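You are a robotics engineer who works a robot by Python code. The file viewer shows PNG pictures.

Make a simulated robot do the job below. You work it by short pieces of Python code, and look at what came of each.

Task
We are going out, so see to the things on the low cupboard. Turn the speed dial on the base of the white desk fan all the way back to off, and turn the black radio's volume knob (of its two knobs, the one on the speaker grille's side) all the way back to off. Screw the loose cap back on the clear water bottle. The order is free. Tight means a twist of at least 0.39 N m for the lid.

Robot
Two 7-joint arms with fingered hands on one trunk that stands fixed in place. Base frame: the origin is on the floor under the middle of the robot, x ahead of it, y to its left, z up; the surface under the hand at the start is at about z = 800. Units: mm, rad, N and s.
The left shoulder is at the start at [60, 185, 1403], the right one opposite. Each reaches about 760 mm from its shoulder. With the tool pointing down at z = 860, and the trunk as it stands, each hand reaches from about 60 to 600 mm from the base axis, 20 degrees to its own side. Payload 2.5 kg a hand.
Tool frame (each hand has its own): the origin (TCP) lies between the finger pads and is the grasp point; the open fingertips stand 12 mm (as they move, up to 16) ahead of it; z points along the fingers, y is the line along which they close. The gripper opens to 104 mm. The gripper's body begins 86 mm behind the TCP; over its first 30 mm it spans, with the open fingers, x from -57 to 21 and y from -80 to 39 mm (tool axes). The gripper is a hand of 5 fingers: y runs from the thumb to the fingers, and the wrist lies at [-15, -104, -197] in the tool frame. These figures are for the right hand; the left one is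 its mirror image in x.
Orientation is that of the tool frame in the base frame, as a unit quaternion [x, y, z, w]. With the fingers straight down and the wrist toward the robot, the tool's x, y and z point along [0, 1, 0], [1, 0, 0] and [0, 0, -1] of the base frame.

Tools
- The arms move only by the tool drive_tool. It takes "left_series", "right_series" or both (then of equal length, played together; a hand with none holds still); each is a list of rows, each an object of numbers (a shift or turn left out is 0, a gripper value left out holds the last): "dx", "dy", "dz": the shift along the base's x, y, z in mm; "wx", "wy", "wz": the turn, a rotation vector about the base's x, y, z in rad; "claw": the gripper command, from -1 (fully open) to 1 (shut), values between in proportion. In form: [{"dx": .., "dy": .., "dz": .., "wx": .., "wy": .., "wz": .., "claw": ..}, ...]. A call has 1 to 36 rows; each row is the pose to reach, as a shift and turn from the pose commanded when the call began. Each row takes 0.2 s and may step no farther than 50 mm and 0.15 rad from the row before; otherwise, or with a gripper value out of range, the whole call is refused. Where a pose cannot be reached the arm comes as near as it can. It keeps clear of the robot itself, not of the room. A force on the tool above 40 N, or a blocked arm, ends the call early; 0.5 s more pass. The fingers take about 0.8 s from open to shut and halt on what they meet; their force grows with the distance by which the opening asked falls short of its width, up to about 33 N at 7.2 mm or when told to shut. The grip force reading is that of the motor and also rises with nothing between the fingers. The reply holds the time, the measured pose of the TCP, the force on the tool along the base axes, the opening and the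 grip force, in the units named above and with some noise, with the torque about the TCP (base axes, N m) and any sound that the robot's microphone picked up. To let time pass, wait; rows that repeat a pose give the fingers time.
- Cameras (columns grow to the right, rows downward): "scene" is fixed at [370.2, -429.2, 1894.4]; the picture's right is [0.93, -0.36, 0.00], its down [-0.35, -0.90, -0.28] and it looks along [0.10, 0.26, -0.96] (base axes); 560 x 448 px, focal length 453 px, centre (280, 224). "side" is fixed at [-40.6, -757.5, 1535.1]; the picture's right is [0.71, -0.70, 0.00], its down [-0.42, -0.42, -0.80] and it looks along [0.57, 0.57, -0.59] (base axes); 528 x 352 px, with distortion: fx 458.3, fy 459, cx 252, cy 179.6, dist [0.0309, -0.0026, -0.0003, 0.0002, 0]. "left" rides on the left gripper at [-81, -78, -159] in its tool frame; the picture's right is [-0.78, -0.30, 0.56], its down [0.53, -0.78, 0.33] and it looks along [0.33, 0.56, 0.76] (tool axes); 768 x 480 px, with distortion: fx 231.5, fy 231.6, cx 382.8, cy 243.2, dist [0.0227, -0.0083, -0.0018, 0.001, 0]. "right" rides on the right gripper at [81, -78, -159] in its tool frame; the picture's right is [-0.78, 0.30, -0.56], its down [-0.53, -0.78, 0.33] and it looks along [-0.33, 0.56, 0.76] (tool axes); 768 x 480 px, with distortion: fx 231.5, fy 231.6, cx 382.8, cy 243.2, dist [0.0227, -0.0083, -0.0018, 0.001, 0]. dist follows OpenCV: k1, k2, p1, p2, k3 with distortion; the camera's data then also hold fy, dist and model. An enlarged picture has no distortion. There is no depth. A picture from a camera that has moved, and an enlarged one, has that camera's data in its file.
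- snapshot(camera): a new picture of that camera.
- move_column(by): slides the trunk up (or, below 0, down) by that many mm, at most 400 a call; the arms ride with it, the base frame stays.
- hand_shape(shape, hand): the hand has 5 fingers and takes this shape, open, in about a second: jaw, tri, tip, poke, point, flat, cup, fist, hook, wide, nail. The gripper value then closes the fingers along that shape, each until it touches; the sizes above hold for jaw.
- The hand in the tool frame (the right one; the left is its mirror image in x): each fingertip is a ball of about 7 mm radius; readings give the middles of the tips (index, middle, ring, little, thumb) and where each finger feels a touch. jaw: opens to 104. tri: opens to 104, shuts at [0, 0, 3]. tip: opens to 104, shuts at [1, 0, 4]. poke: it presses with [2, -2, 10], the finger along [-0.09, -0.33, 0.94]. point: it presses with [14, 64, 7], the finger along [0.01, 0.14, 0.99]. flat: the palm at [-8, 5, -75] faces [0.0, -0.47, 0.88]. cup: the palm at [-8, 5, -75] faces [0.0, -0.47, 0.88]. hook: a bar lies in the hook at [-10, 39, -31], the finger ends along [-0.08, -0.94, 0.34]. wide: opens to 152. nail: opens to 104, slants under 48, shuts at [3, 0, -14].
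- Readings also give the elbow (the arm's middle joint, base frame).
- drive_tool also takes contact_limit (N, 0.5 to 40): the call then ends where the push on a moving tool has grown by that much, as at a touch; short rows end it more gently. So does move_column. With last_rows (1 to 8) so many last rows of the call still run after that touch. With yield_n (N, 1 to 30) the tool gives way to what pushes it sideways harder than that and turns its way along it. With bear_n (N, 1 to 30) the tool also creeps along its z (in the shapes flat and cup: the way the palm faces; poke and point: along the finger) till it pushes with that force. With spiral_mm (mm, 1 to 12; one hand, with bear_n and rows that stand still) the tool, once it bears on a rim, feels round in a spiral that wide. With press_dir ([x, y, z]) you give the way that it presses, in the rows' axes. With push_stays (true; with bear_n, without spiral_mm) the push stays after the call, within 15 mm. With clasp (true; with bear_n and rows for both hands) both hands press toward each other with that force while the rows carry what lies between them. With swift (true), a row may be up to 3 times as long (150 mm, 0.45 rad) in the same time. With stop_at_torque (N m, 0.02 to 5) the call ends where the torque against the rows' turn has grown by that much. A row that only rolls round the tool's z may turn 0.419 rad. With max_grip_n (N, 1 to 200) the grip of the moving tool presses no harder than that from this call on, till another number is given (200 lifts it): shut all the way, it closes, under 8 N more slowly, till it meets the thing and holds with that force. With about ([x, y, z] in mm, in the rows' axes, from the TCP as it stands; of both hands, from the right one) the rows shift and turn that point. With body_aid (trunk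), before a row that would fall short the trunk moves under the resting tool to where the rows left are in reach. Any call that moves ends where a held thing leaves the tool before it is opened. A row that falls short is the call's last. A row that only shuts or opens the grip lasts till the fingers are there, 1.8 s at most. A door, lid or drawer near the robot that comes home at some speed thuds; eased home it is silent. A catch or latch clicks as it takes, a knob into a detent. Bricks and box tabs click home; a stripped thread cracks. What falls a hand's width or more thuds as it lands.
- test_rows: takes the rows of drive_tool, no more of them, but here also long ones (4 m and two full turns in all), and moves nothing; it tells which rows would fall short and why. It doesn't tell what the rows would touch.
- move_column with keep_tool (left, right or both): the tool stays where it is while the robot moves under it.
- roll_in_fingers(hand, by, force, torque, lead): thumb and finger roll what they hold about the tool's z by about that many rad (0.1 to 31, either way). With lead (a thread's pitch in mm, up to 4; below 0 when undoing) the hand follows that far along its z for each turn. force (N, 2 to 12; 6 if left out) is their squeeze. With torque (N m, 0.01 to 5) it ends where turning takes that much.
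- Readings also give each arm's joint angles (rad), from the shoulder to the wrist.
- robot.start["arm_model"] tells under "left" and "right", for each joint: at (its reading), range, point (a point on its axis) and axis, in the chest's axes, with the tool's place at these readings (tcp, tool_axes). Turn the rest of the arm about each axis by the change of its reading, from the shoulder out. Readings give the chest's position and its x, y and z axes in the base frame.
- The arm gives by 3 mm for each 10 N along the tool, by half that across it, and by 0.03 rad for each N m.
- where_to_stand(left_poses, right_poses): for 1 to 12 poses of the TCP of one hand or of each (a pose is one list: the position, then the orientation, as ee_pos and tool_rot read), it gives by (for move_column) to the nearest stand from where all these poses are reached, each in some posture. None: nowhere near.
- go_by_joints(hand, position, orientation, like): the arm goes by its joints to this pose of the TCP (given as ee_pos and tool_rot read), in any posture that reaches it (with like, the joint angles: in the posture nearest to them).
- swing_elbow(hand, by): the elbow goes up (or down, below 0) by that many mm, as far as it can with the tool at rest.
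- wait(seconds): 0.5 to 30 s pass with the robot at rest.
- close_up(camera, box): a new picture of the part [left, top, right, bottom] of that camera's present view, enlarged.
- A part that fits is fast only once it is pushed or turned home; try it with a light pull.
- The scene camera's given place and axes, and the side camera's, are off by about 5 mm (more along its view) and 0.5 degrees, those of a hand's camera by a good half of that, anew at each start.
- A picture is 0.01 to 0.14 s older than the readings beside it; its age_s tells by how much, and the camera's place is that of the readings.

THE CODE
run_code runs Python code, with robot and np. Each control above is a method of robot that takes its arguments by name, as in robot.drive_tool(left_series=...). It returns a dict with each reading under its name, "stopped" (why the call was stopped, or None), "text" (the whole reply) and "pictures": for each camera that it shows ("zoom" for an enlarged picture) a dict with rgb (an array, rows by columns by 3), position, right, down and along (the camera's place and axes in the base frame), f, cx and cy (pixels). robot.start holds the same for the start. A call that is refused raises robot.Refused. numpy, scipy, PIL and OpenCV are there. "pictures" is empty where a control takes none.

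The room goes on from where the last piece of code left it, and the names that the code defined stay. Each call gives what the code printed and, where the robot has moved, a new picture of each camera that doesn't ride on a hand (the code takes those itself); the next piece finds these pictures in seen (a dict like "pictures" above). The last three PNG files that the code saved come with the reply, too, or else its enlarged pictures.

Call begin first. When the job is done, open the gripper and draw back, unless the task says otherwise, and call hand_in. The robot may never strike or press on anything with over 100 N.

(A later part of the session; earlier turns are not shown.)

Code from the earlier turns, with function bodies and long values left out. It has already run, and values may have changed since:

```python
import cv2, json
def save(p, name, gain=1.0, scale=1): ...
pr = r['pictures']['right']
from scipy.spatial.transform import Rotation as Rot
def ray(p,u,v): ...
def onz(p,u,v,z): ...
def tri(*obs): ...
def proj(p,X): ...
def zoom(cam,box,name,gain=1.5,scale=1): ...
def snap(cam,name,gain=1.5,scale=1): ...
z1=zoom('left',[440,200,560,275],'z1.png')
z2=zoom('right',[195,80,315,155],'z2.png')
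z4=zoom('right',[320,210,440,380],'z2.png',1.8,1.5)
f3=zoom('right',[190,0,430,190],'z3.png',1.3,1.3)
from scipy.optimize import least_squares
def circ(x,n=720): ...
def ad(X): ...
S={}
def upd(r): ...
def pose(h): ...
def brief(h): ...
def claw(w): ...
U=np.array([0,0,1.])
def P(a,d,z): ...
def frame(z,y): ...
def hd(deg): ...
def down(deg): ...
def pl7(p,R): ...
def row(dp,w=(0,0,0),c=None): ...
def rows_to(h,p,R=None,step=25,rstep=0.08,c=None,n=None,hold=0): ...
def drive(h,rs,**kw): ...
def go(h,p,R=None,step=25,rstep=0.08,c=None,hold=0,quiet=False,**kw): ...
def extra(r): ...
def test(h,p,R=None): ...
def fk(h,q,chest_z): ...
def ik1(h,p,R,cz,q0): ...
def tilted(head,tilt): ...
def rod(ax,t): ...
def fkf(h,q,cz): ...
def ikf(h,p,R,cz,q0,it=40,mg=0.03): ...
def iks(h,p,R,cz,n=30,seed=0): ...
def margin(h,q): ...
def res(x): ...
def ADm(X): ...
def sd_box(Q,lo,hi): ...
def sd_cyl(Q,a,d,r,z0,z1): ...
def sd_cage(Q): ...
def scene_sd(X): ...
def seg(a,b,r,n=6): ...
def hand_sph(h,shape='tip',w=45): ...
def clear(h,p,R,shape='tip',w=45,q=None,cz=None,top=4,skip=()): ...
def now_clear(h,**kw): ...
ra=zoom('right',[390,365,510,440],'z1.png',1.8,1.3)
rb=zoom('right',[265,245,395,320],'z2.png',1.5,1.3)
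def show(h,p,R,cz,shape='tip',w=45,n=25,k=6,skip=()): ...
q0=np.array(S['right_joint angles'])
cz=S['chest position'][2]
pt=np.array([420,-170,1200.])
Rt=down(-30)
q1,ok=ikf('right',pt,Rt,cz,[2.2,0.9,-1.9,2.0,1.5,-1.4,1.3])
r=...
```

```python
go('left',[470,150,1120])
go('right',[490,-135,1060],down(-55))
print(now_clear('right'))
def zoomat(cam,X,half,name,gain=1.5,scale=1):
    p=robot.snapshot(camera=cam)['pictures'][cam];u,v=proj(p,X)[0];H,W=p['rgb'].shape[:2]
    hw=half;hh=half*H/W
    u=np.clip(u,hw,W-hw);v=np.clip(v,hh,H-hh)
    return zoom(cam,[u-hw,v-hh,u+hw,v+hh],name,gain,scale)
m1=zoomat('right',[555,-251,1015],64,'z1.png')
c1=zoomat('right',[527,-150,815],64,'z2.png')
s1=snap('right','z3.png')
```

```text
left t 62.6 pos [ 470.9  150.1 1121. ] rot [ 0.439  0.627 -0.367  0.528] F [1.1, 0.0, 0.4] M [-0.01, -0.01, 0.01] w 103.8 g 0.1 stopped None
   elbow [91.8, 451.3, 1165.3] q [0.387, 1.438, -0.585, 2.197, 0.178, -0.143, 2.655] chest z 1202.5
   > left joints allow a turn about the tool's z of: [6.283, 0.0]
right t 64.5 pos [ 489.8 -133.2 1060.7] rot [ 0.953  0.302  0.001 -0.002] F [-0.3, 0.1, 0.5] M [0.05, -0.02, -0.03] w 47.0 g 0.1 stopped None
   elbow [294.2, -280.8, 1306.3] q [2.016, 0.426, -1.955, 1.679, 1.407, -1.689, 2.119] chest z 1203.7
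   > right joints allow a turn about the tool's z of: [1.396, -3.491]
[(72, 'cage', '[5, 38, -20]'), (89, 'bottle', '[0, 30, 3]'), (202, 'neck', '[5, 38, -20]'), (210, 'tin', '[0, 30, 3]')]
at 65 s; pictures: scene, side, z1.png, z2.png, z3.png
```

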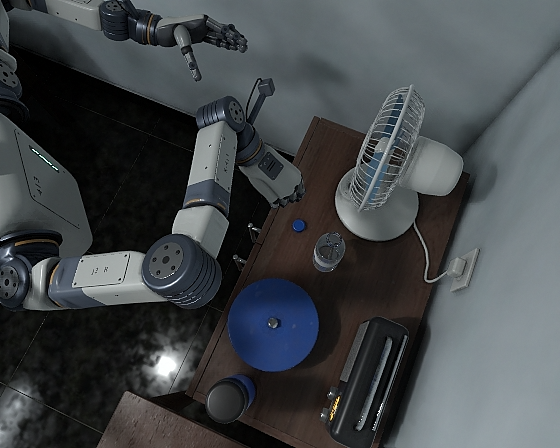

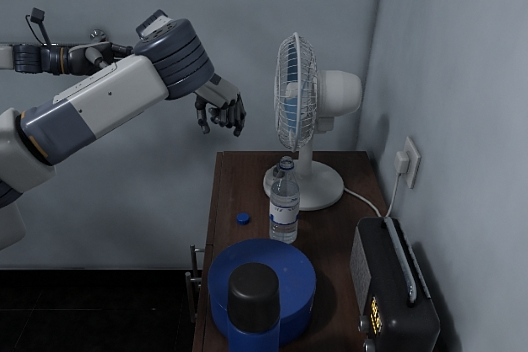

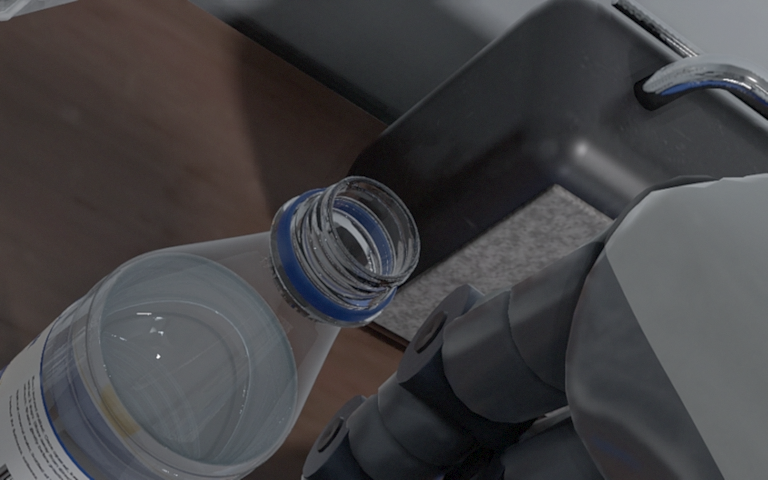

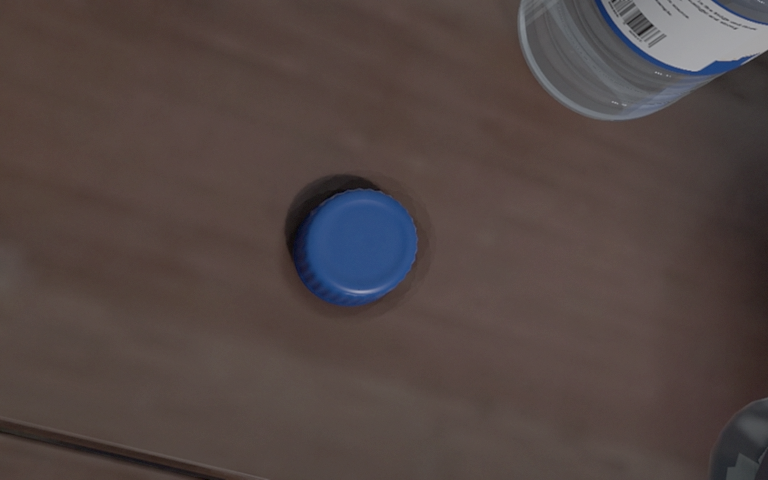

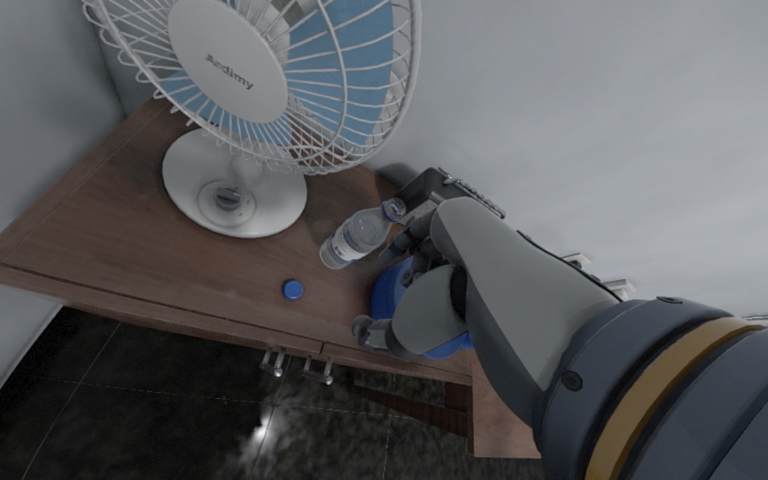

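```python
print('mouth',tri((rb,896/1.3,229/1.3),(f3,441/1.3,493/1.3),(m1,372,231)))
print('cap',tri((rb,123/1.3,306/1.3),(pr,207,189),(c1,363,242)),onz(c1,363,242,815))
go('right',[510,-135,900],down(-55))
print(now_clear('right'))
m2=zoomat('right',[555,-251,1015],64,'z1.png')
c2=zoomat('right',[527,-150,815],64,'z2.png')
d2=zoomat('right',[689,-115,860],64,'z3.png')
s2=snap('right','s.png')
```

```text
mouth (array([ 556.803, -249.527, 1013.861]), [2.2, 1.0, 1.6])
cap (array([ 528.63 , -145.661,  816.279]), [2.2, 1.4, 1.6]) [ 530.196 -145.401  815.   ]
right t 69.0 pos [ 510.2 -138.1  899.9] rot [0.954 0.299 0.001 0.005] F [-0.1, 0.3, -0.1] M [0.0, -0.03, 0.0] w 47.0 g 0.1 stopped None
   elbow [319.7, -254.5, 1218.6] q [1.674, 0.326, -2.122, 1.513, 1.152, -1.447, 2.267] chest z 1203.5
   > right joints allow a turn about the tool's z of: [1.222, -1.396]
[(43, 'bottle', '[5, 38, -20]'), (69, 'cage', '[10, 30, -85]'), (88, 'table', '[0, -30, 3]'), (104, 'tin', '[-46, 32, -42]')]
at 70 s; pictures: scene, side, z2.png, z3.png, s.png
```

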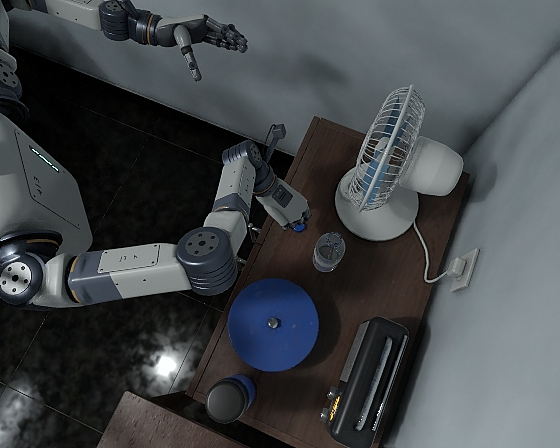

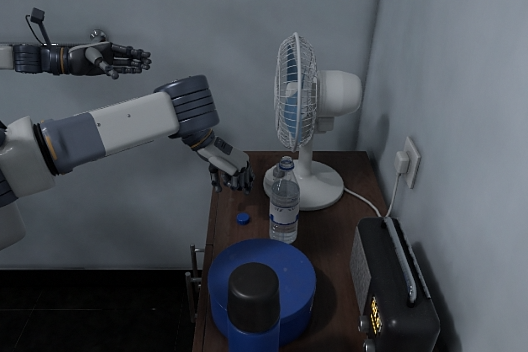

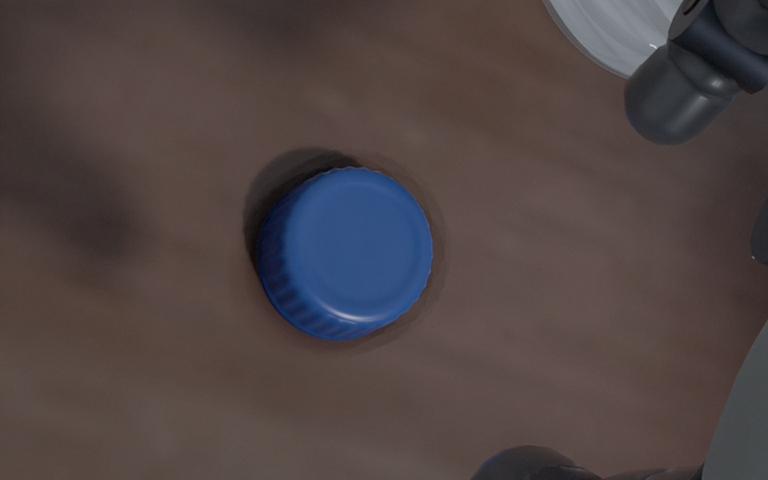

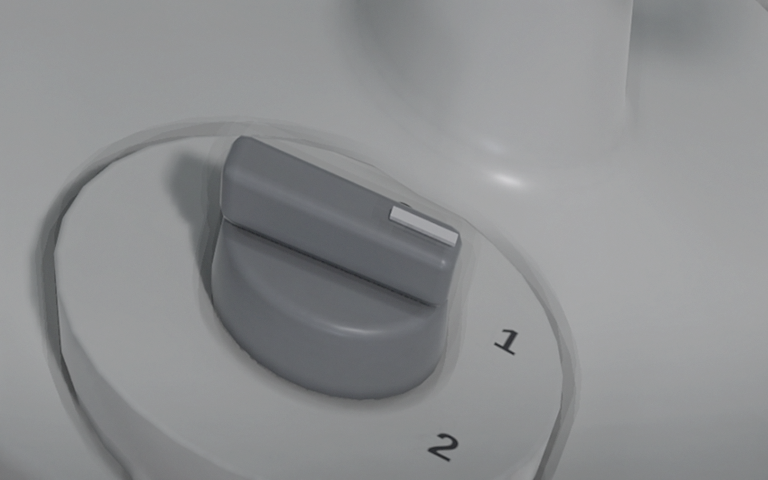

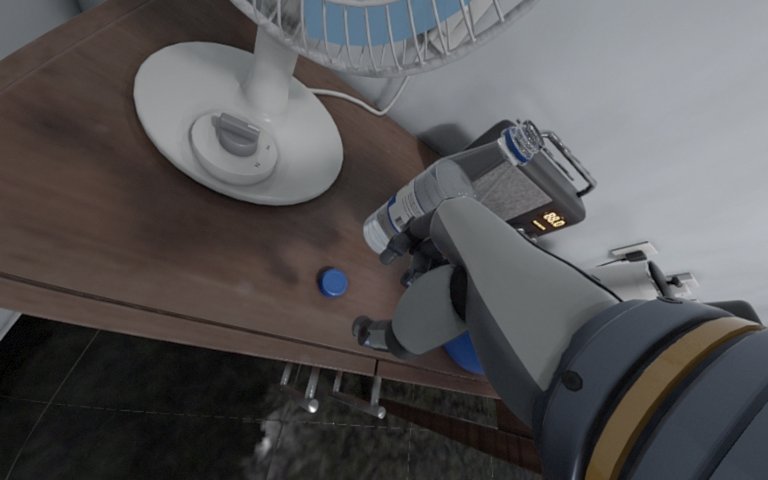

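```python
ft=zoom('right',[330,230,450,360],'z2.png',1.8,1.3)
p,R=pose('right');tips=p+R.apply(np.array(S['right_fingertips']))
print(proj(ft,tips)*1.3, ft['f']*1.3*7/np.linalg.norm(tips-ft['position'],axis=1))
im=cv2.imread('z2.png')
for (u,v),rr in zip(proj(ft,tips)*1.3,ft['f']*1.3*7/np.linalg.norm(tips-ft['position'],axis=1)):
    cv2.circle(im,(int(u),int(v)),int(rr),(0,255,0),1)
cv2.imwrite('z2.png',im)
save(m2,'z1.png',1.5)
print('cap',tri((rb,123/1.3,306/1.3),(pr,207,189),(c1,363,242),(c2,359,243)),onz(c2,359,243,815))
print('1',tri((z2,382,347),(d2,508,341)),tri((z1,413,301),(z2,382,347),(d2,508,341)))
print('2',tri((z2,290,337),(d2,443,446)),tri((z1,396,363),(z2,290,337),(d2,443,446)))
print('cam in tool',R.inv().apply(s2['position']-p))
```

```text
[[497.182 119.921]
 [675.947 246.171]
 [801.596 313.032]
 [897.787 339.129]
 [381.614 444.559]] [36.92  48.703 47.606 46.791 42.046]
cap (array([ 528.949, -145.472,  815.076]), [2.5, 1.5, 1.2, 0.7]) [ 529.028 -144.738  815.   ]
1 (array([ 685.489, -136.392,  838.601]), [0.1, 0.1]) (array([ 686.529, -138.351,  837.947]), [3.5, 2.3, 1.4])
2 (array([ 666.419, -117.188,  838.764]), [0.4, 0.4]) (array([ 667.355, -119.192,  838.183]), [3.7, 2.4, 1.5])
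cam in tool [  80.16   -79.457 -157.401]
at 72 s; pictures: z2.png, z1.png
```

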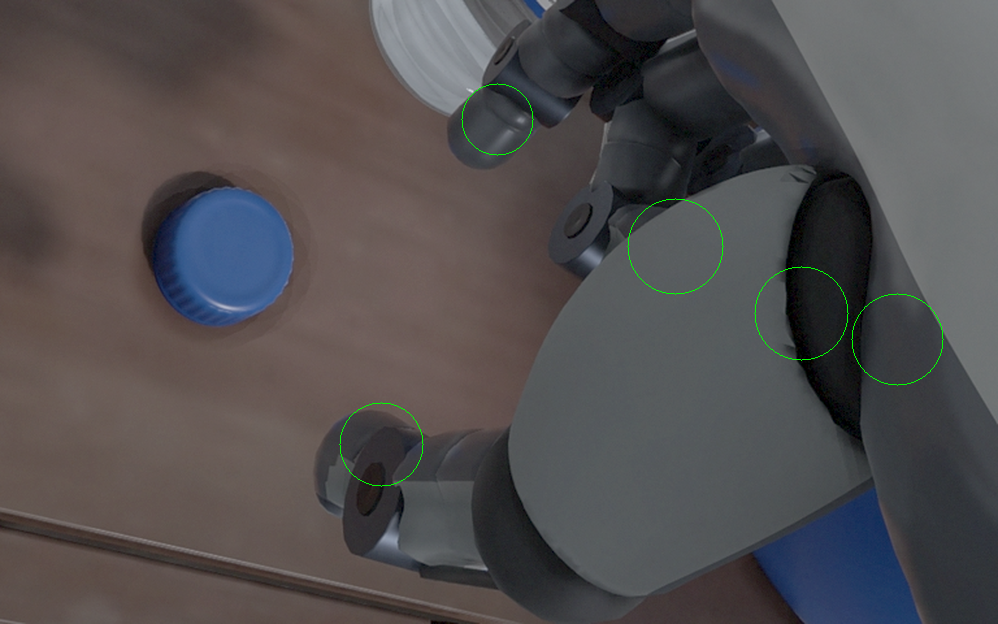

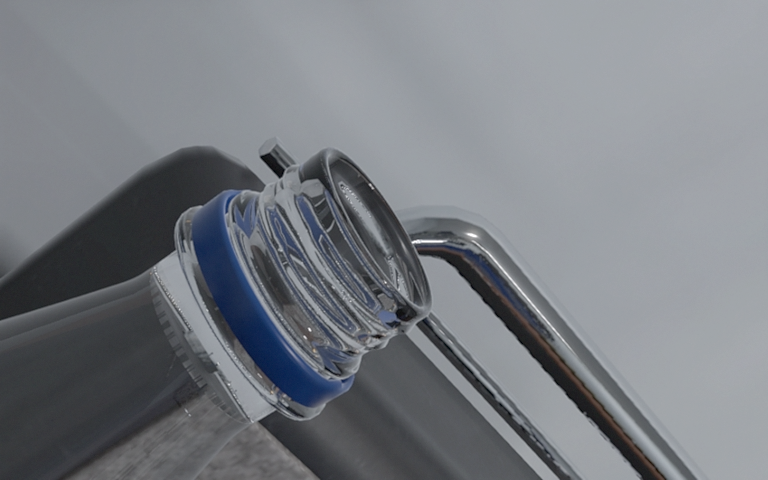

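```python
# camera-frame correction: rotation (rotvec in base via cam axes) and translation, same for all pictures of that camera
CAMR={'right':None}
def mount_axes(cam):
    sg=1 if cam=='right' else -1
    Rm=np.array([[-0.78,0.30*sg,-0.56*sg],[-0.53*sg,-0.78,0.33],[-0.33*sg,0.56,0.76]])
    return Rm
def axes(p): return np.array([p['right'],p['down'],p['along']])
print(axes(s2)@pose('right')[1].as_matrix()); print(axes(ft)@pose('right')[1].as_matrix(), ft['cx'],ft['cy'],ft['f'])
sift=cv2.SIFT_create(4000,contrastThreshold=0.01)
def feats(p):
    g=cv2.cvtColor(p['rgb'],cv2.COLOR_RGB2GRAY);g=cv2.createCLAHE(3,(6,6)).apply(g)
    return sift.detectAndCompute(g,None)
def rays(p,uv):
    K=np.array([[p['f'],0,p['cx']],[0,p.get('fy',p['f']),p['cy']],[0,0,1.]])
    xy=cv2.undistortPoints(np.array(uv,float).reshape(-1,1,2),K,np.array(p.get('dist',np.zeros(5)),float)).reshape(-1,2)
    w=np.c_[xy,np.ones(len(xy))]@axes(p);return w/np.linalg.norm(w,axis=1)[:,None]
TR={ 'cap':[(rb,123/1.3,306/1.3),(c1,363,242),(c2,359,243),(ft,231/1.3,249/1.3),(pr,207,189.3)],
     'mouth':[(rb,896/1.3,229/1.3),(f3,441/1.3,493/1.3),(m1,372,231),(m2,376,236)],
     '1':[(z2,382,347),(d2,508,341)],'2':[(z2,290,337),(d2,443,446)],
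     'mark':[(z2,348,261),(d2,456,240)],'mark2':[(z2,338,238),(d2,392,213)],
     'gTR':[(z4,617/1.5,365/1.5),(ra,538/1.3,153/1.3)],'gBR':[(z4,498/1.5,397/1.5),(ra,228/1.3,105/1.3)],
     'gTL':[(z4,522/1.5,96/1.5),(m1,555,184)]}
def corr(p,x):
    # x: correction in the frame of the (unzoomed) camera axes
    Ax=axes(p);q=dict(p);Rm=Rot.from_rotvec(Ax.T@x[:3]).as_matrix()
    q['position']=np.array(p['position'])+Ax.T@x[3:6]
    for k in('right','down','along'): q[k]=Rm@np.array(p[k])
    return q
def ba(TR,sig_r=0.005,sig_t=3.0):
    names=list(TR);X0=np.array([tri(*TR[n])[0] for n in names])
    def f(v):
        x=v[:6];X=v[6:].reshape(-1,3);out=[x[:3]/sig_r,x[3:]/sig_t]
        for n,Xi in zip(names,X):
            for p,u,vv in TR[n]:
                o,w=ray(corr(p,x),u,vv);dd=Xi-o;L=np.linalg.norm(dd)
                out.append((dd-w*(dd@w))/np.hypot(0.3,0.002*L))
        return np.concatenate(out)
    s=least_squares(f,np.r_[np.zeros(6),X0.ravel()],x_scale=np.r_[[.005]*3,[3]*3,[3]*X0.size])
    cov=np.linalg.inv(s.jac.T@s.jac);sd=np.sqrt(np.diag(cov))
    print('x',np.round(s.x[:6],4),'sd',np.round(sd[:6],4),'cost',s.cost)
    for n,Xi in zip(names,s.x[6:].reshape(-1,3)): print(n,Xi,tri(*[(corr(p,s.x[:6]),u,v) for p,u,v in TR[n]])[1])
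    return s.x[:6]
```

```text
[[-0.776  0.296 -0.557]
 [-0.534 -0.778  0.331]
 [-0.335  0.555  0.762]]
[[-0.776  0.296 -0.557]
 [-0.534 -0.778  0.331]
 [-0.335  0.555  0.762]] 357.6 48.7 857.1
at 72 s; pictures: none, as the robot has not moved
```

```python
xr=ba(TR)
p,R=pose('right');tips=p+R.apply(np.array(S['right_fingertips']))
print(proj(corr(ft,xr),tips[[0,4]])*1.3)
```

```text
x [-0.004  0.    -0.004  2.027 -3.329  3.092] sd [0.003 0.003 0.002 1.988 1.701 2.449] cost 6.520126554879548
cap [ 530.003 -148.514  815.14 ] [1.6, 0.3, 0.2, 0.9, 0.9]
mouth [ 558.353 -251.414 1014.611] [0.8, 0.6, 0.8, 0.5]
1 [ 685.599 -139.819  838.876] [0.1, 0.1]
2 [ 666.776 -120.781  839.222] [0.2, 0.2]
mark [ 683.669 -125.873  866.551] [0.0, 0.0]
mark2 [ 689.06  -119.02   865.927] [0.2, 0.2]
gTR [ 476.853 -519.707  940.403] [0.1, 0.1]
gBR [ 476.209 -519.321  832.729] [0.2, 0.2]
gTL [ 571.316 -429.282  936.847] [0.1, 0.1]
[[486.202 133.74 ]
 [365.253 467.012]]
at 72 s; pictures: none, as the robot has not moved
```

```python
XC={'right':xr,'left':np.zeros(6),'scene':np.zeros(6),'side':np.zeros(6)}
_zoom=zoom
def zoom(cam,box,name,gain=1.5,scale=1): return corr(_zoom(cam,box,name,gain,scale),XC[cam]) 
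def goto(h,p,R=None,tol=0.8,**kw):
    r=go(h,p,R,quiet=True,**kw)
    if r['stopped'] is None:
        p0,R0=pose(h)
        if np.linalg.norm(p0-p)>tol or (R is not None and (R*R0.inv()).magnitude()>0.006):
            kw.pop('c',None);r=go(h,p,R,quiet=True,**kw)
    brief(h);print('   elbow',S[h+'_elbow'],'q',S[h+'_joint angles'],'chest z',S['chest position'][2]); extra(r);return r
Rc=down(-58)
goto('right',np.array([530,-148.5,835]),Rc,step=15,c=claw(46),contact_limit=4)
print(now_clear('right'))
def overlay(name,p,circles=(),pts=(),scale=1):
    im=cv2.imread(name)
    for c,n,r in circles:
        n=np.array(n,float);e1=np.cross(n,[0.3,0.5,0.81]);e1/=np.linalg.norm(e1);e2=np.cross(n,e1);t=np.linspace(0,2*np.pi,36,endpoint=False)[:,None]
        for u,v in proj(p,np.array(c)+r*(np.cos(t)*e1+np.sin(t)*e2))*scale: cv2.circle(im,(int(round(u)),int(round(v))),1,(0,255,0),-1)
    for X in pts:
        u,v=proj(p,X)[0]*scale;cv2.drawMarker(im,(int(round(u)),int(round(v))),(0,0,255),cv2.MARKER_CROSS,12,1)
    cv2.imwrite(name,im)
c3=zoom('right',[310,235,450,355],'z1.png',1.8,1.3)
overlay('z1.png',c3,[([530,-148.5,815],U,15),([530,-148.5,800],U,15.5)],[pose('right')[0],[530,-148.5,815]],1.3)
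c4=zoomat('side',[530,-148,830],50,'z2.png',1.8,1.5)
```

```text
right t 77.9 pos [ 530.6 -149.1  832.9] rot [0.962 0.274 0.003 0.   ] F [0.7, -0.5, 0.7] M [0.01, 0.0, 0.0] w 46.2 g 0.0 stopped None
   elbow [322.7, -234.8, 1173.6] q [1.515, 0.255, -2.166, 1.264, 1.114, -1.323, 2.255] chest z 1200.6
   > right joints allow a turn about the tool's z of: [0.698, -1.396]
[(21, 'table', '[0, -30, 3]'), (24, 'bottle', '[-28, 32, -42]'), (70, 'fanbase', '[5, 38, -20]'), (79, 'cage', '[5, 22, -92]')]
at 78 s; pictures: scene, side, z1.png, z2.png
```

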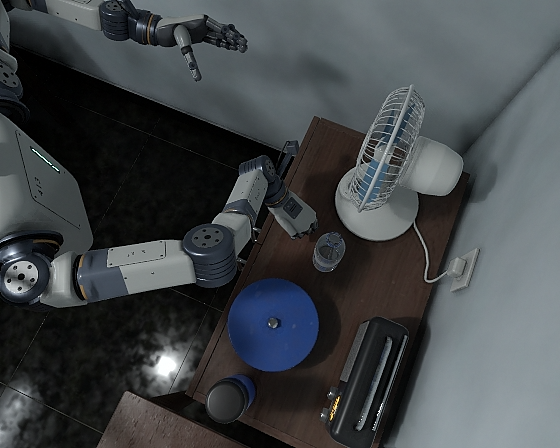

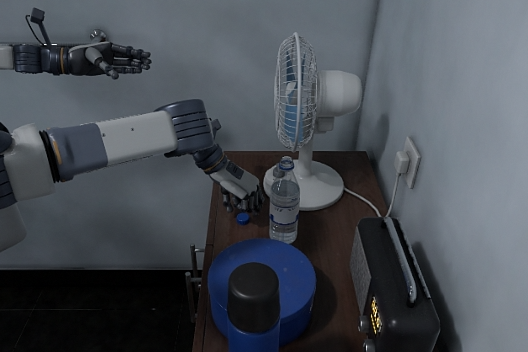

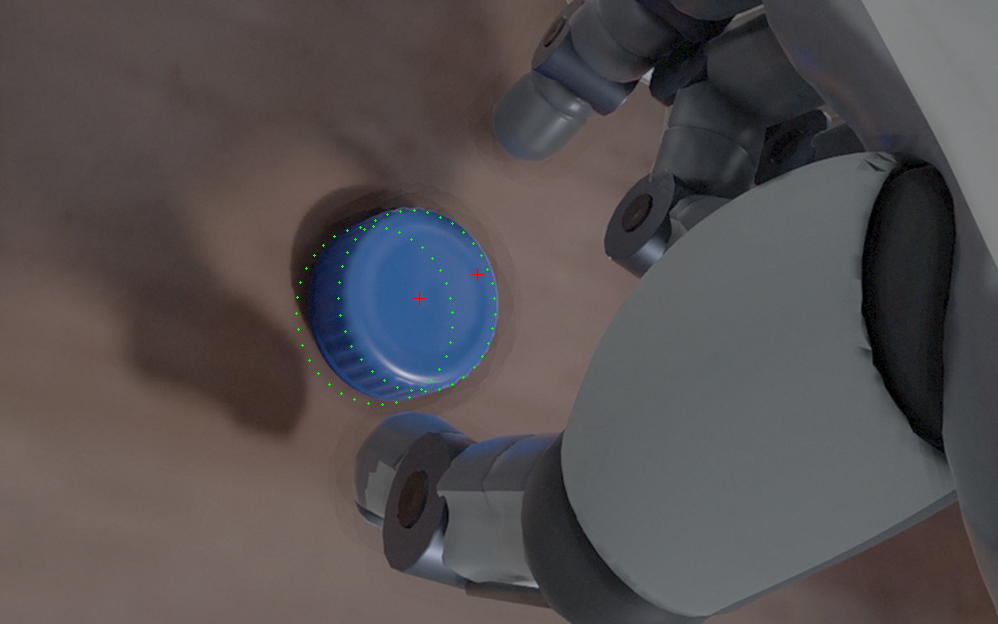

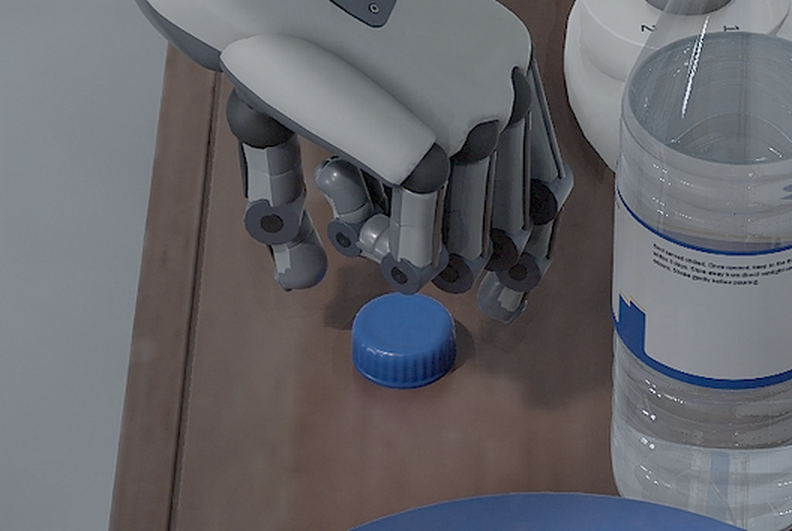

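```python
p,R=pose('right')
r=go('right',[530,-148.5,818],Rc,step=5,contact_limit=2,hold=1)
r=drive('right',[row([0,0,-1.0*i]) for i in range(1,11)],contact_limit=2);brief('right');extra(r)
print(S['right_fingertips'])
c3=zoom('right',[310,235,450,355],'z1.png',1.8,1.3)
overlay('z1.png',c3,[([530,-148.5,815],U,15)],[pose('right')[0],[530,-148.5,815]],1.3)
c4=zoomat('side',[530,-148,820],44,'z2.png',1.8,1.5)
```

```text
right t 81.4 pos [ 528.9 -148.2  818.1] rot [ 0.962  0.274 -0.001  0.003] F [-0.1, 0.7, -1.2] M [0.0, -0.03, 0.02] w 46.2 g 0.0 stopped None
   elbow [325.8, -233.7, 1163.5] q [1.471, 0.23, -2.171, 1.213, 1.098, -1.309, 2.253] chest z 1200.5
   > right joints allow a turn about the tool's z of: [0.698, -1.396]
right t 83.7 pos [ 527.9 -147.8  812.9] rot [0.962 0.274 0.    0.003] F [0.3, 0.5, 0.8] M [0.01, 0.01, -0.01] w 46.0 g 0.0 stopped stopped in row 9 (right hand): the force on the tool changed by as much as was asked; the commanded pose now lies on the row's line, as far along as the tool got
   > right_touch: [-, -, -, -, [3.6, -35.8, 11.9]]
   > right joints allow a turn about the tool's z of: [0.698, -1.571]
   > stopped in row 9 (right hand): the force on the tool changed by as much as was asked; the commanded pose now lies on the row's line, as far along as the tool got
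[[-0.4, 29.9, 4.8], [-8.3, -4.4, -47.0], [-25.5, -7.4, -55.0], [-36.2, -7.2, -62.4], [0.6, -31.4, 2.5]]
at 84 s; pictures: scene, side, z1.png, z2.png
```

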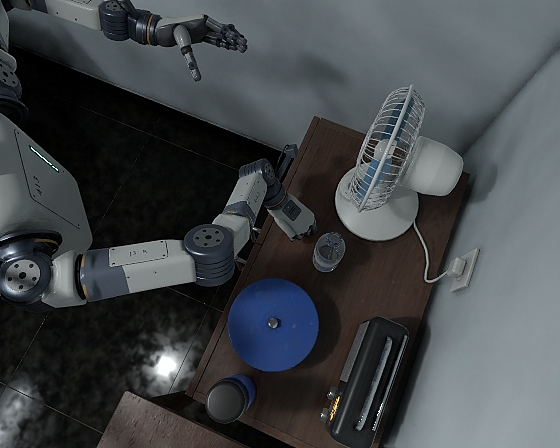

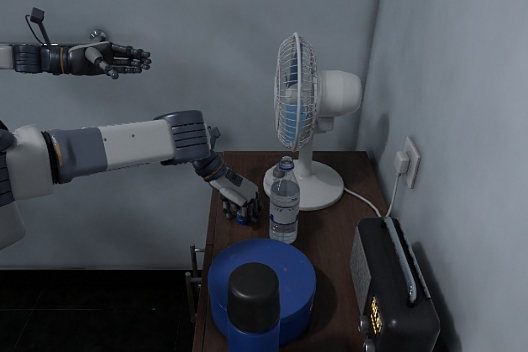

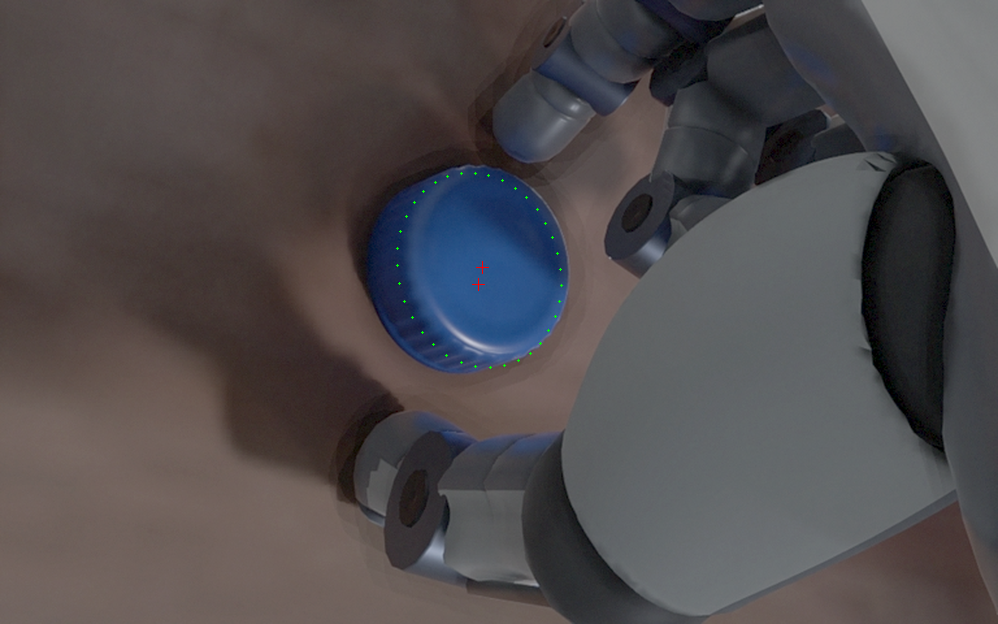

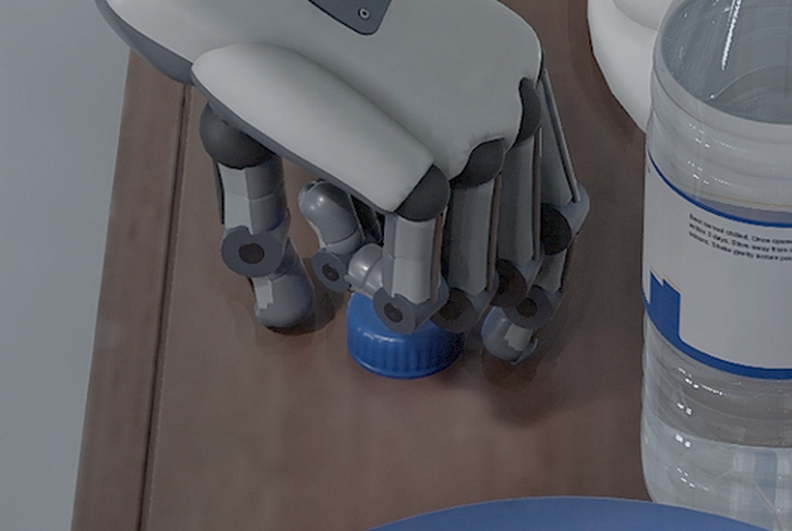

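```python
p,R=pose('right');Rm=R.as_matrix()
dp=Rm[:,1]*3.2+Rm[:,0]*1.0+U*1.5
r=drive('right',[row(dp)]*3);brief('right')
r=drive('right',[row([0,0,0],c=1)]*3,max_grip_n=10);brief('right');extra(r);print(S['right_fingertips'])
c3=zoom('right',[310,235,450,355],'z1.png',1.8,1.3)
p,R=pose('right')
overlay('z1.png',c3,[([p[0],p[1],815],U,15)],[p],1.3)
c4=zoomat('side',[530,-148,820],44,'z2.png',1.8,1.5)
```

```text
right t 87.0 pos [ 532.4 -150.5  813.1] rot [0.962 0.274 0.    0.003] F [0.5, 1.2, 0.1] M [-0.01, 0.0, 0.04] w 45.3 g 0.0 stopped None
right t 89.0 pos [ 532.4 -150.5  813.1] rot [0.962 0.274 0.    0.003] F [-0.9, 0.8, 0.2] M [-0.01, 0.0, 0.0] w 28.5 g 9.5 stopped None
   > left_mean force: [0.04, -0.14, -0.09]
   > right_mean force: [-0.13, 0.01, -0.14]
   > right_touch: [[1.1, 14.8, 2.7], -, -, -, [-0.6, -17.3, 3.3]]
   > right joints allow a turn about the tool's z of: [0.698, -1.396]
[[0.2, 18.8, 4.6], [-10.1, -3.2, -55.4], [-25.2, -6.8, -63.3], [-35.9, -6.8, -67.9], [0.5, -22.3, 3.2]]
at 89 s; pictures: scene, side, z1.png, z2.png
```

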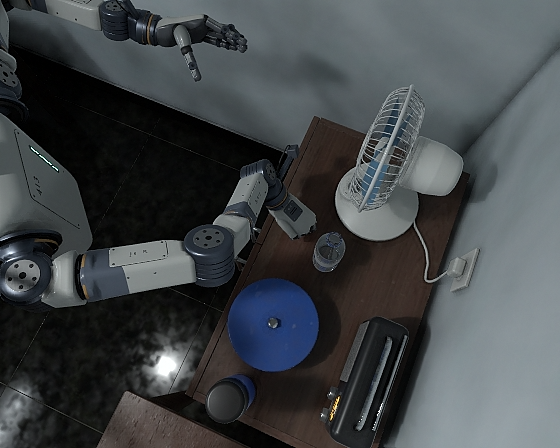

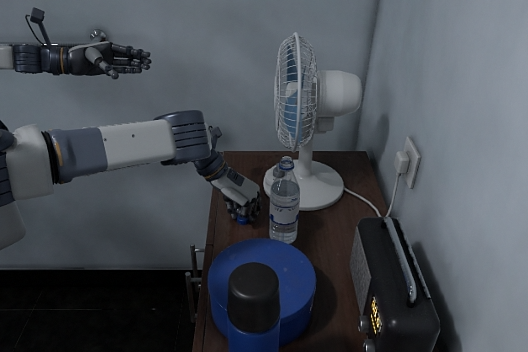

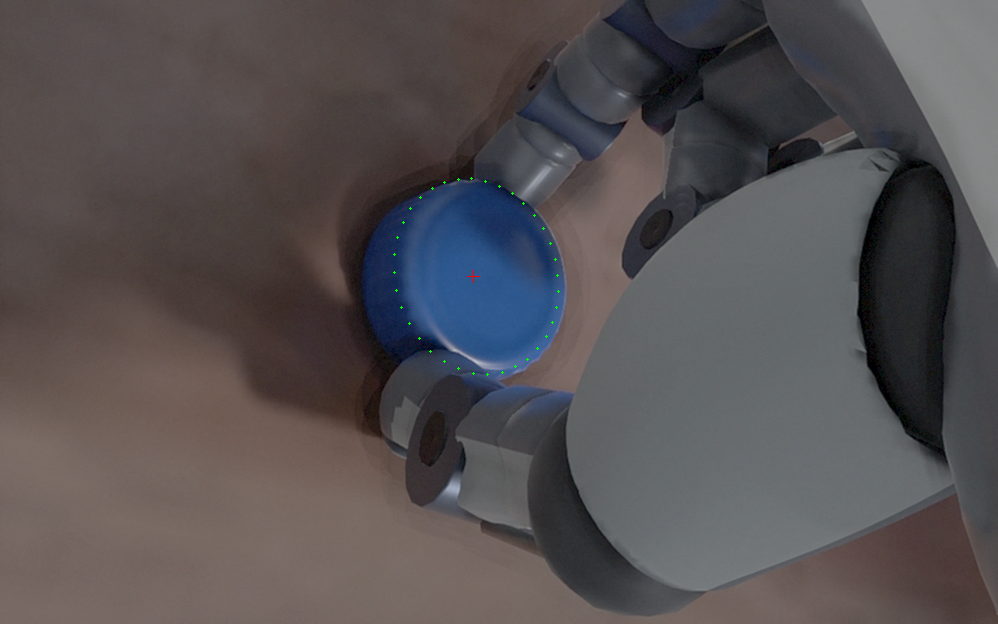

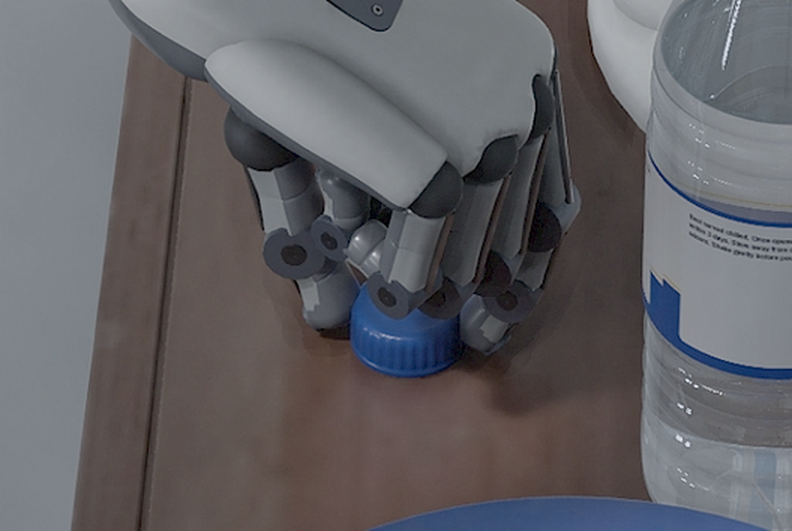

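```python
p,R=pose('right')
go('right',p+[0,0,25],R,step=8)
go('right',[505,-135,930],R,step=20)
c5=zoom('right',[310,235,450,355],'z1.png',1.8,1.3)
go('right',[480,-160,1080],R,step=25)
go('right',[440,-300,1130],down(-20),step=25)
print(now_clear('right'))
c6=zoom('right',[310,235,450,355],'z2.png',1.8,1.3)
```

```text
right t 92.6 pos [ 531.1 -150.   838.8] rot [ 0.962  0.274 -0.004  0.001] F [0.3, 0.4, 0.7] M [-0.01, 0.0, 0.01] w 26.4 g 9.9 stopped None
   elbow [323.4, -242.2, 1173.1] q [1.485, 0.271, -2.103, 1.248, 1.08, -1.361, 2.215] chest z 1203.8
   > right_touch: [[0.7, 15.4, 3.7], -, -, -, [0.3, -15.9, 3.2]]
   > right joints allow a turn about the tool's z of: [0.698, -1.396]
right t 94.2 pos [ 506.6 -135.5  929.6] rot [0.962 0.275 0.002 0.003] F [0.4, -0.6, -0.3] M [-0.01, 0.03, -0.01] w 26.2 g 9.9 stopped None
   elbow [319.3, -260.8, 1228.6] q [1.684, 0.361, -2.021, 1.552, 1.164, -1.562, 2.271] chest z 1205.0
   > right_touch: [[1.2, 16.1, 4.2], -, -, -, [0.3, -16.3, 3.2]]
   > right joints allow a turn about the tool's z of: [1.222, -1.571]
right t 96.4 pos [ 479.5 -159.7 1080.7] rot [0.962 0.274 0.001 0.002] F [-0.7, 0.3, -0.7] M [-0.02, -0.02, 0.01] w 26.2 g 10.3 stopped None
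   elbow [283.7, -304.6, 1304.5] q [2.023, 0.525, -1.888, 1.735, 1.393, -1.787, 2.114] chest z 1204.0
   > right_touch: [[1.4, 16.6, 3.0], -, -, -, [-0.2, -15.9, 3.1]]
   > right joints allow a turn about the tool's z of: [1.396, -3.491]
right t 98.7 pos [ 439.3 -301.2 1130. ] rot [0.818 0.575 0.    0.001] F [0.6, 0.4, -0.4] M [-0.01, -0.03, 0.01] w 26.2 g 9.8 stopped None
   elbow [139.2, -435.7, 1258.4] q [2.227, 1.279, -1.843, 2.019, 1.326, -1.496, 1.052] chest z 1203.5
   > right_touch: [[1.0, 15.9, 5.0], -, -, -, [0.4, -16.2, 2.6]]
   > right joints allow a turn about the tool's z of: [2.094, -2.443]
[(137, 'bottle', '[0, 20, 3]'), (151, 'cage', '[5, 35, -20]'), (158, 'flask', 'upper'), (231, 'tin', '[0, -20, 3]')]
at 99 s; pictures: scene, side, z1.png, z2.png
```

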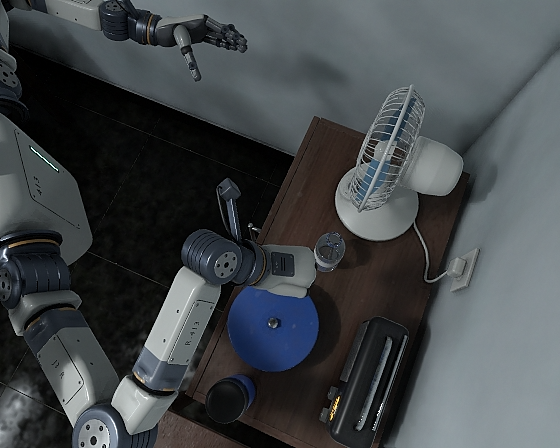

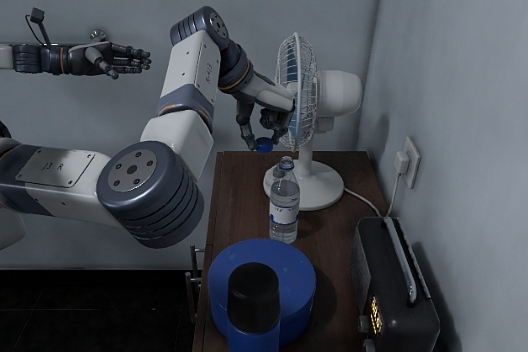

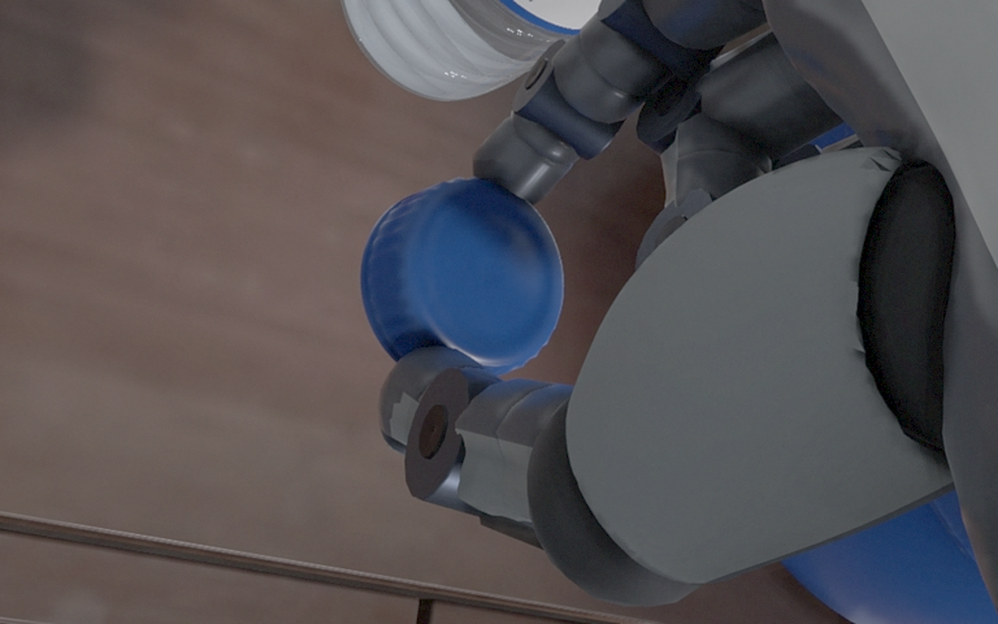

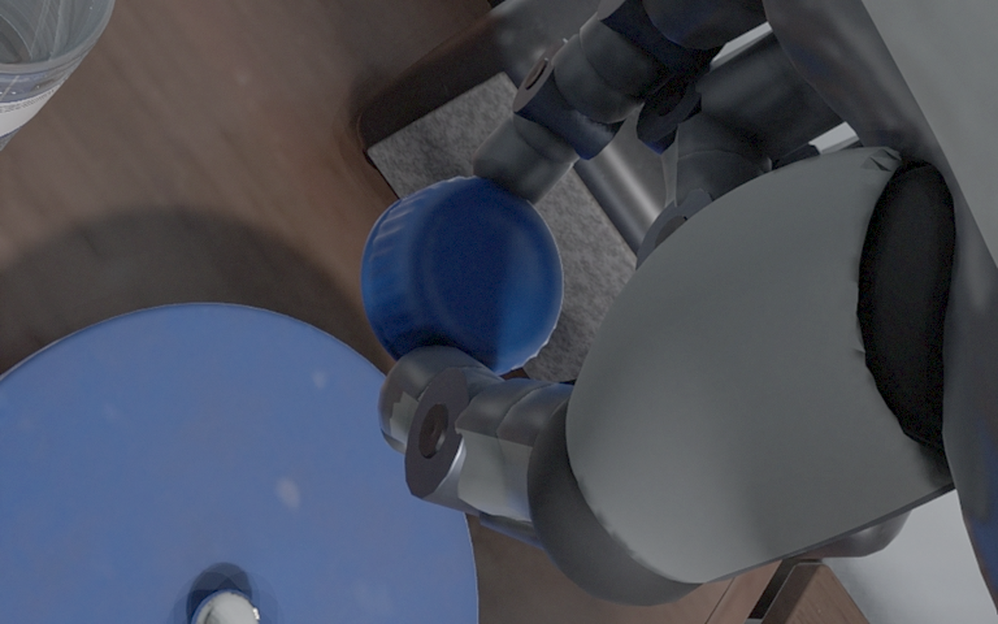

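```python
def axdist(p,u,v,c):
    o,w=ray(p,u,v);n=np.cross(w,U);n/=np.linalg.norm(n);t=((np.array(c)-o[:2])@w[:2])/(w[:2]@w[:2]);return float((np.r_[c,0]-o)@n), float((o+t*w)[2])
rbc=corr(rb,xr)
print([axdist(rbc,u/1.3,v/1.3,[558.3,-251.4]) for u,v in [(560,235),(600,489),(470,290),(540,506)]])
r=upd(robot.move_column(by=-90,keep_tool='right'));brief('right');brief('left');print(S['right_elbow'],S['chest position']);extra(r)
print(now_clear('right'),now_clear('left'))
B=np.array([558.3,-251.4,905]);Rh=tilted(-70,10);zh=Rh.as_matrix()[:,2]
pre=B-zh*150;print(pre)
p0,R0=pose('left')
rs=rows_to('left',pre,Rh,step=30)
rs+= [row(pre+zh*t-p0,(Rh*R0.inv()).as_rotvec()) for t in (30,60,90,120,150,160)]
print(robot.test_rows(left_series=rs)['text'])
for t in np.linspace(0,1,5): print(clear('left',p0+(pre-p0)*t,Rh,'jaw',104))
for t in (30,60,90,120,150): print(clear('left',pre+zh*t,Rh,'jaw',104))
```

```text
[(30.983301524024302, 889.445039710832), (-33.443911769145494, 859.7692154557112), (29.866963249470327, 826.9748102044678), (-33.40697863995502, 821.0519819457301)]
right t 102.6 pos [ 439.2 -301.4 1130.4] rot [0.819 0.574 0.    0.001] F [1.3, 0.6, 0.1] M [0.0, 0.01, 0.01] w 25.5 g 10.0 stopped None
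left t 102.6 pos [ 471.3  150.2 1032.6] rot [ 0.44   0.627 -0.366  0.529] F [-0.8, 0.0, 0.5] M [-0.02, -0.01, 0.03] w 103.8 g 0.1 stopped None
[153.4, -424.4, 1209.0] [0.6, -0.5, 1114.1]
   > right_touch: [[0.6, 14.5, 3.9], -, -, -, [0.4, -16.0, 3.4]]
[(109, 'flask', 'upper'), (138, 'bottle', '[0, 20, 3]'), (151, 'cage', '[5, 35, -20]'), (231, 'tin', '[0, -20, 3]')] [(144, 'lwall', '[-5, 22, -92]'), (231, 'table', '[46, 59, 0]'), (287, 'cage', '[0, 59, 3]'), (321, 'dialp', '[46, 59, 0]')]
[ 507.776 -112.588  931.047]
every row is in reach
left fingertips at the last pose, as now bent (base frame): [[616.0, -244.0, 907.0], [616.0, -242.0, 890.0], [615.0, -235.0, 874.0], [605.0, -216.0, 862.0], [505.0, -282.0, 901.0]]
[(144, 'lwall', '[-5, 22, -92]'), (231, 'table', '[46, 59, 0]'), (286, 'cage', '[0, 59, 3]'), (321, 'dialp', '[46, 59, 0]')]
[(180, 'table', '[46, 59, 0]'), (204, 'lwall', '[-5, 22, -92]'), (233, 'cage', '[0, 59, 3]'), (255, 'dialp', '[46, 59, 0]')]
[(135, 'table', '[46, 59, 0]'), (181, 'cage', '[0, 59, 3]'), (193, 'dialp', '[46, 59, 0]'), (202, 'fanbase', '[46, 59, 0]')]
[(102, 'table', '[46, 59, 0]'), (129, 'cage', '[0, 59, 3]'), (136, 'dialp', '[46, 59, 0]'), (144, 'fanbase', '[46, 59, 0]')]
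[(77, 'table', '[46, 59, 0]'), (90, 'cage', '[0, 59, 3]'), (93, 'dialp', '[46, 59, 0]'), (95, 'fanbase', '[46, 59, 0]')]
[(72, 'table', '[46, 59, 0]'), (73, 'cage', '[0, 59, 3]'), (76, 'fanbase', '[46, 59, 0]'), (79, 'dialp', '[46, 59, 0]')]
[(59, 'bottle', '[0, -59, 3]'), (60, 'cage', '[-5, 67, -20]'), (60, 'fanbase', '[46, 59, 0]'), (66, 'table', '[46, 59, 0]')]
[(36, 'bottle', '[0, -59, 3]'), (47, 'fanbase', '[46, 59, 0]'), (50, 'cage', '[-5, 67, -20]'), (60, 'dialp', '[46, 67, -25]')]
[(18, 'bottle', '[0, -59, 3]'), (38, 'fanbase', '[46, 67, -25]'), (47, 'cage', '[-5, 67, -20]'), (54, 'tin', '[0, -59, 3]')]
[(12, 'bottle', '[0, -59, 3]'), (31, 'fanbase', '[46, 67, -25]'), (42, 'tin', '[0, -67, -20]'), (51, 'table', '[46, 59, 0]')]
at 103 s; pictures: scene, side
```

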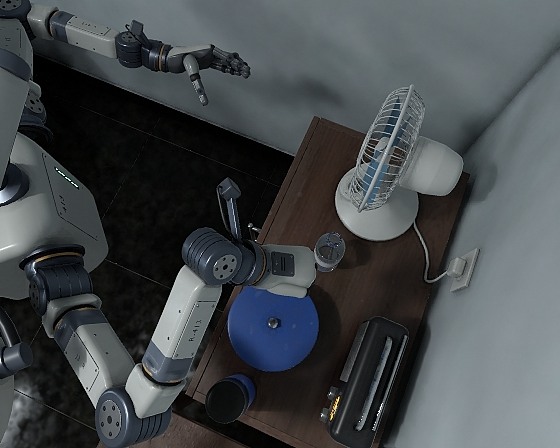

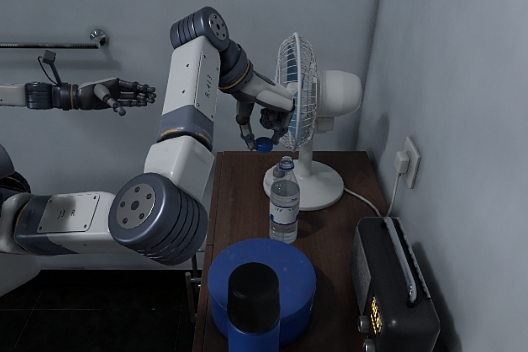

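```python
B=np.array([558.3,-251.4,900]);pre=B-zh*150
go('left',pre,Rh,step=25,hold=1)
print(now_clear('left'))
go('left',B-zh*70,Rh,step=15,hold=1,contact_limit=4)
l2=snap('left','z1.png')
overlay('z1.png',l2,[([558.3,-251.4,1014.6],U,13),([558.3,-251.4,900],U,32.5)],[pose('left')[0]])
l3=zoomat('scene',[530,-200,900],70,'z2.png',1.6,1.6)
```

```text
left t 108.1 pos [ 505.2 -112.6  924.3] rot [ 0.439  0.63  -0.368  0.525] F [0.1, -1.4, 0.7] M [0.02, -0.01, -0.02] w 103.8 g 0.1 stopped None
   elbow [200.8, 251.8, 895.3] q [0.532, 0.316, -0.979, 1.812, -0.278, -0.628, 2.342] chest z 1114.4
   > right_touch: [[0.9, 14.6, 3.7], -, -, -, [-1.0, -16.3, 3.4]]
   > left joints allow a turn about the tool's z of: [0.698, -2.443]
[(70, 'table', '[46, 59, 0]'), (93, 'dialp', '[46, 59, 0]'), (94, 'fanbase', '[46, 59, 0]'), (95, 'cage', '[0, 59, 3]')]
left t 111.8 pos [ 536.4 -187.1  911.9] rot [ 0.44   0.627 -0.368  0.528] F [0.1, 0.3, 0.3] M [-0.01, 0.0, -0.01] w 103.8 g 0.1 stopped None
   elbow [221.1, 171.1, 894.4] q [0.595, 0.016, -0.974, 1.445, -0.415, -0.536, 2.365] chest z 1113.8
   > right_touch: [[-0.7, 15.0, 4.3], -, -, -, [-0.7, -16.1, 3.2]]
   > left joints allow a turn about the tool's z of: [0.349, -2.618]
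at 112 s; pictures: scene, side, z1.png, z2.png
```

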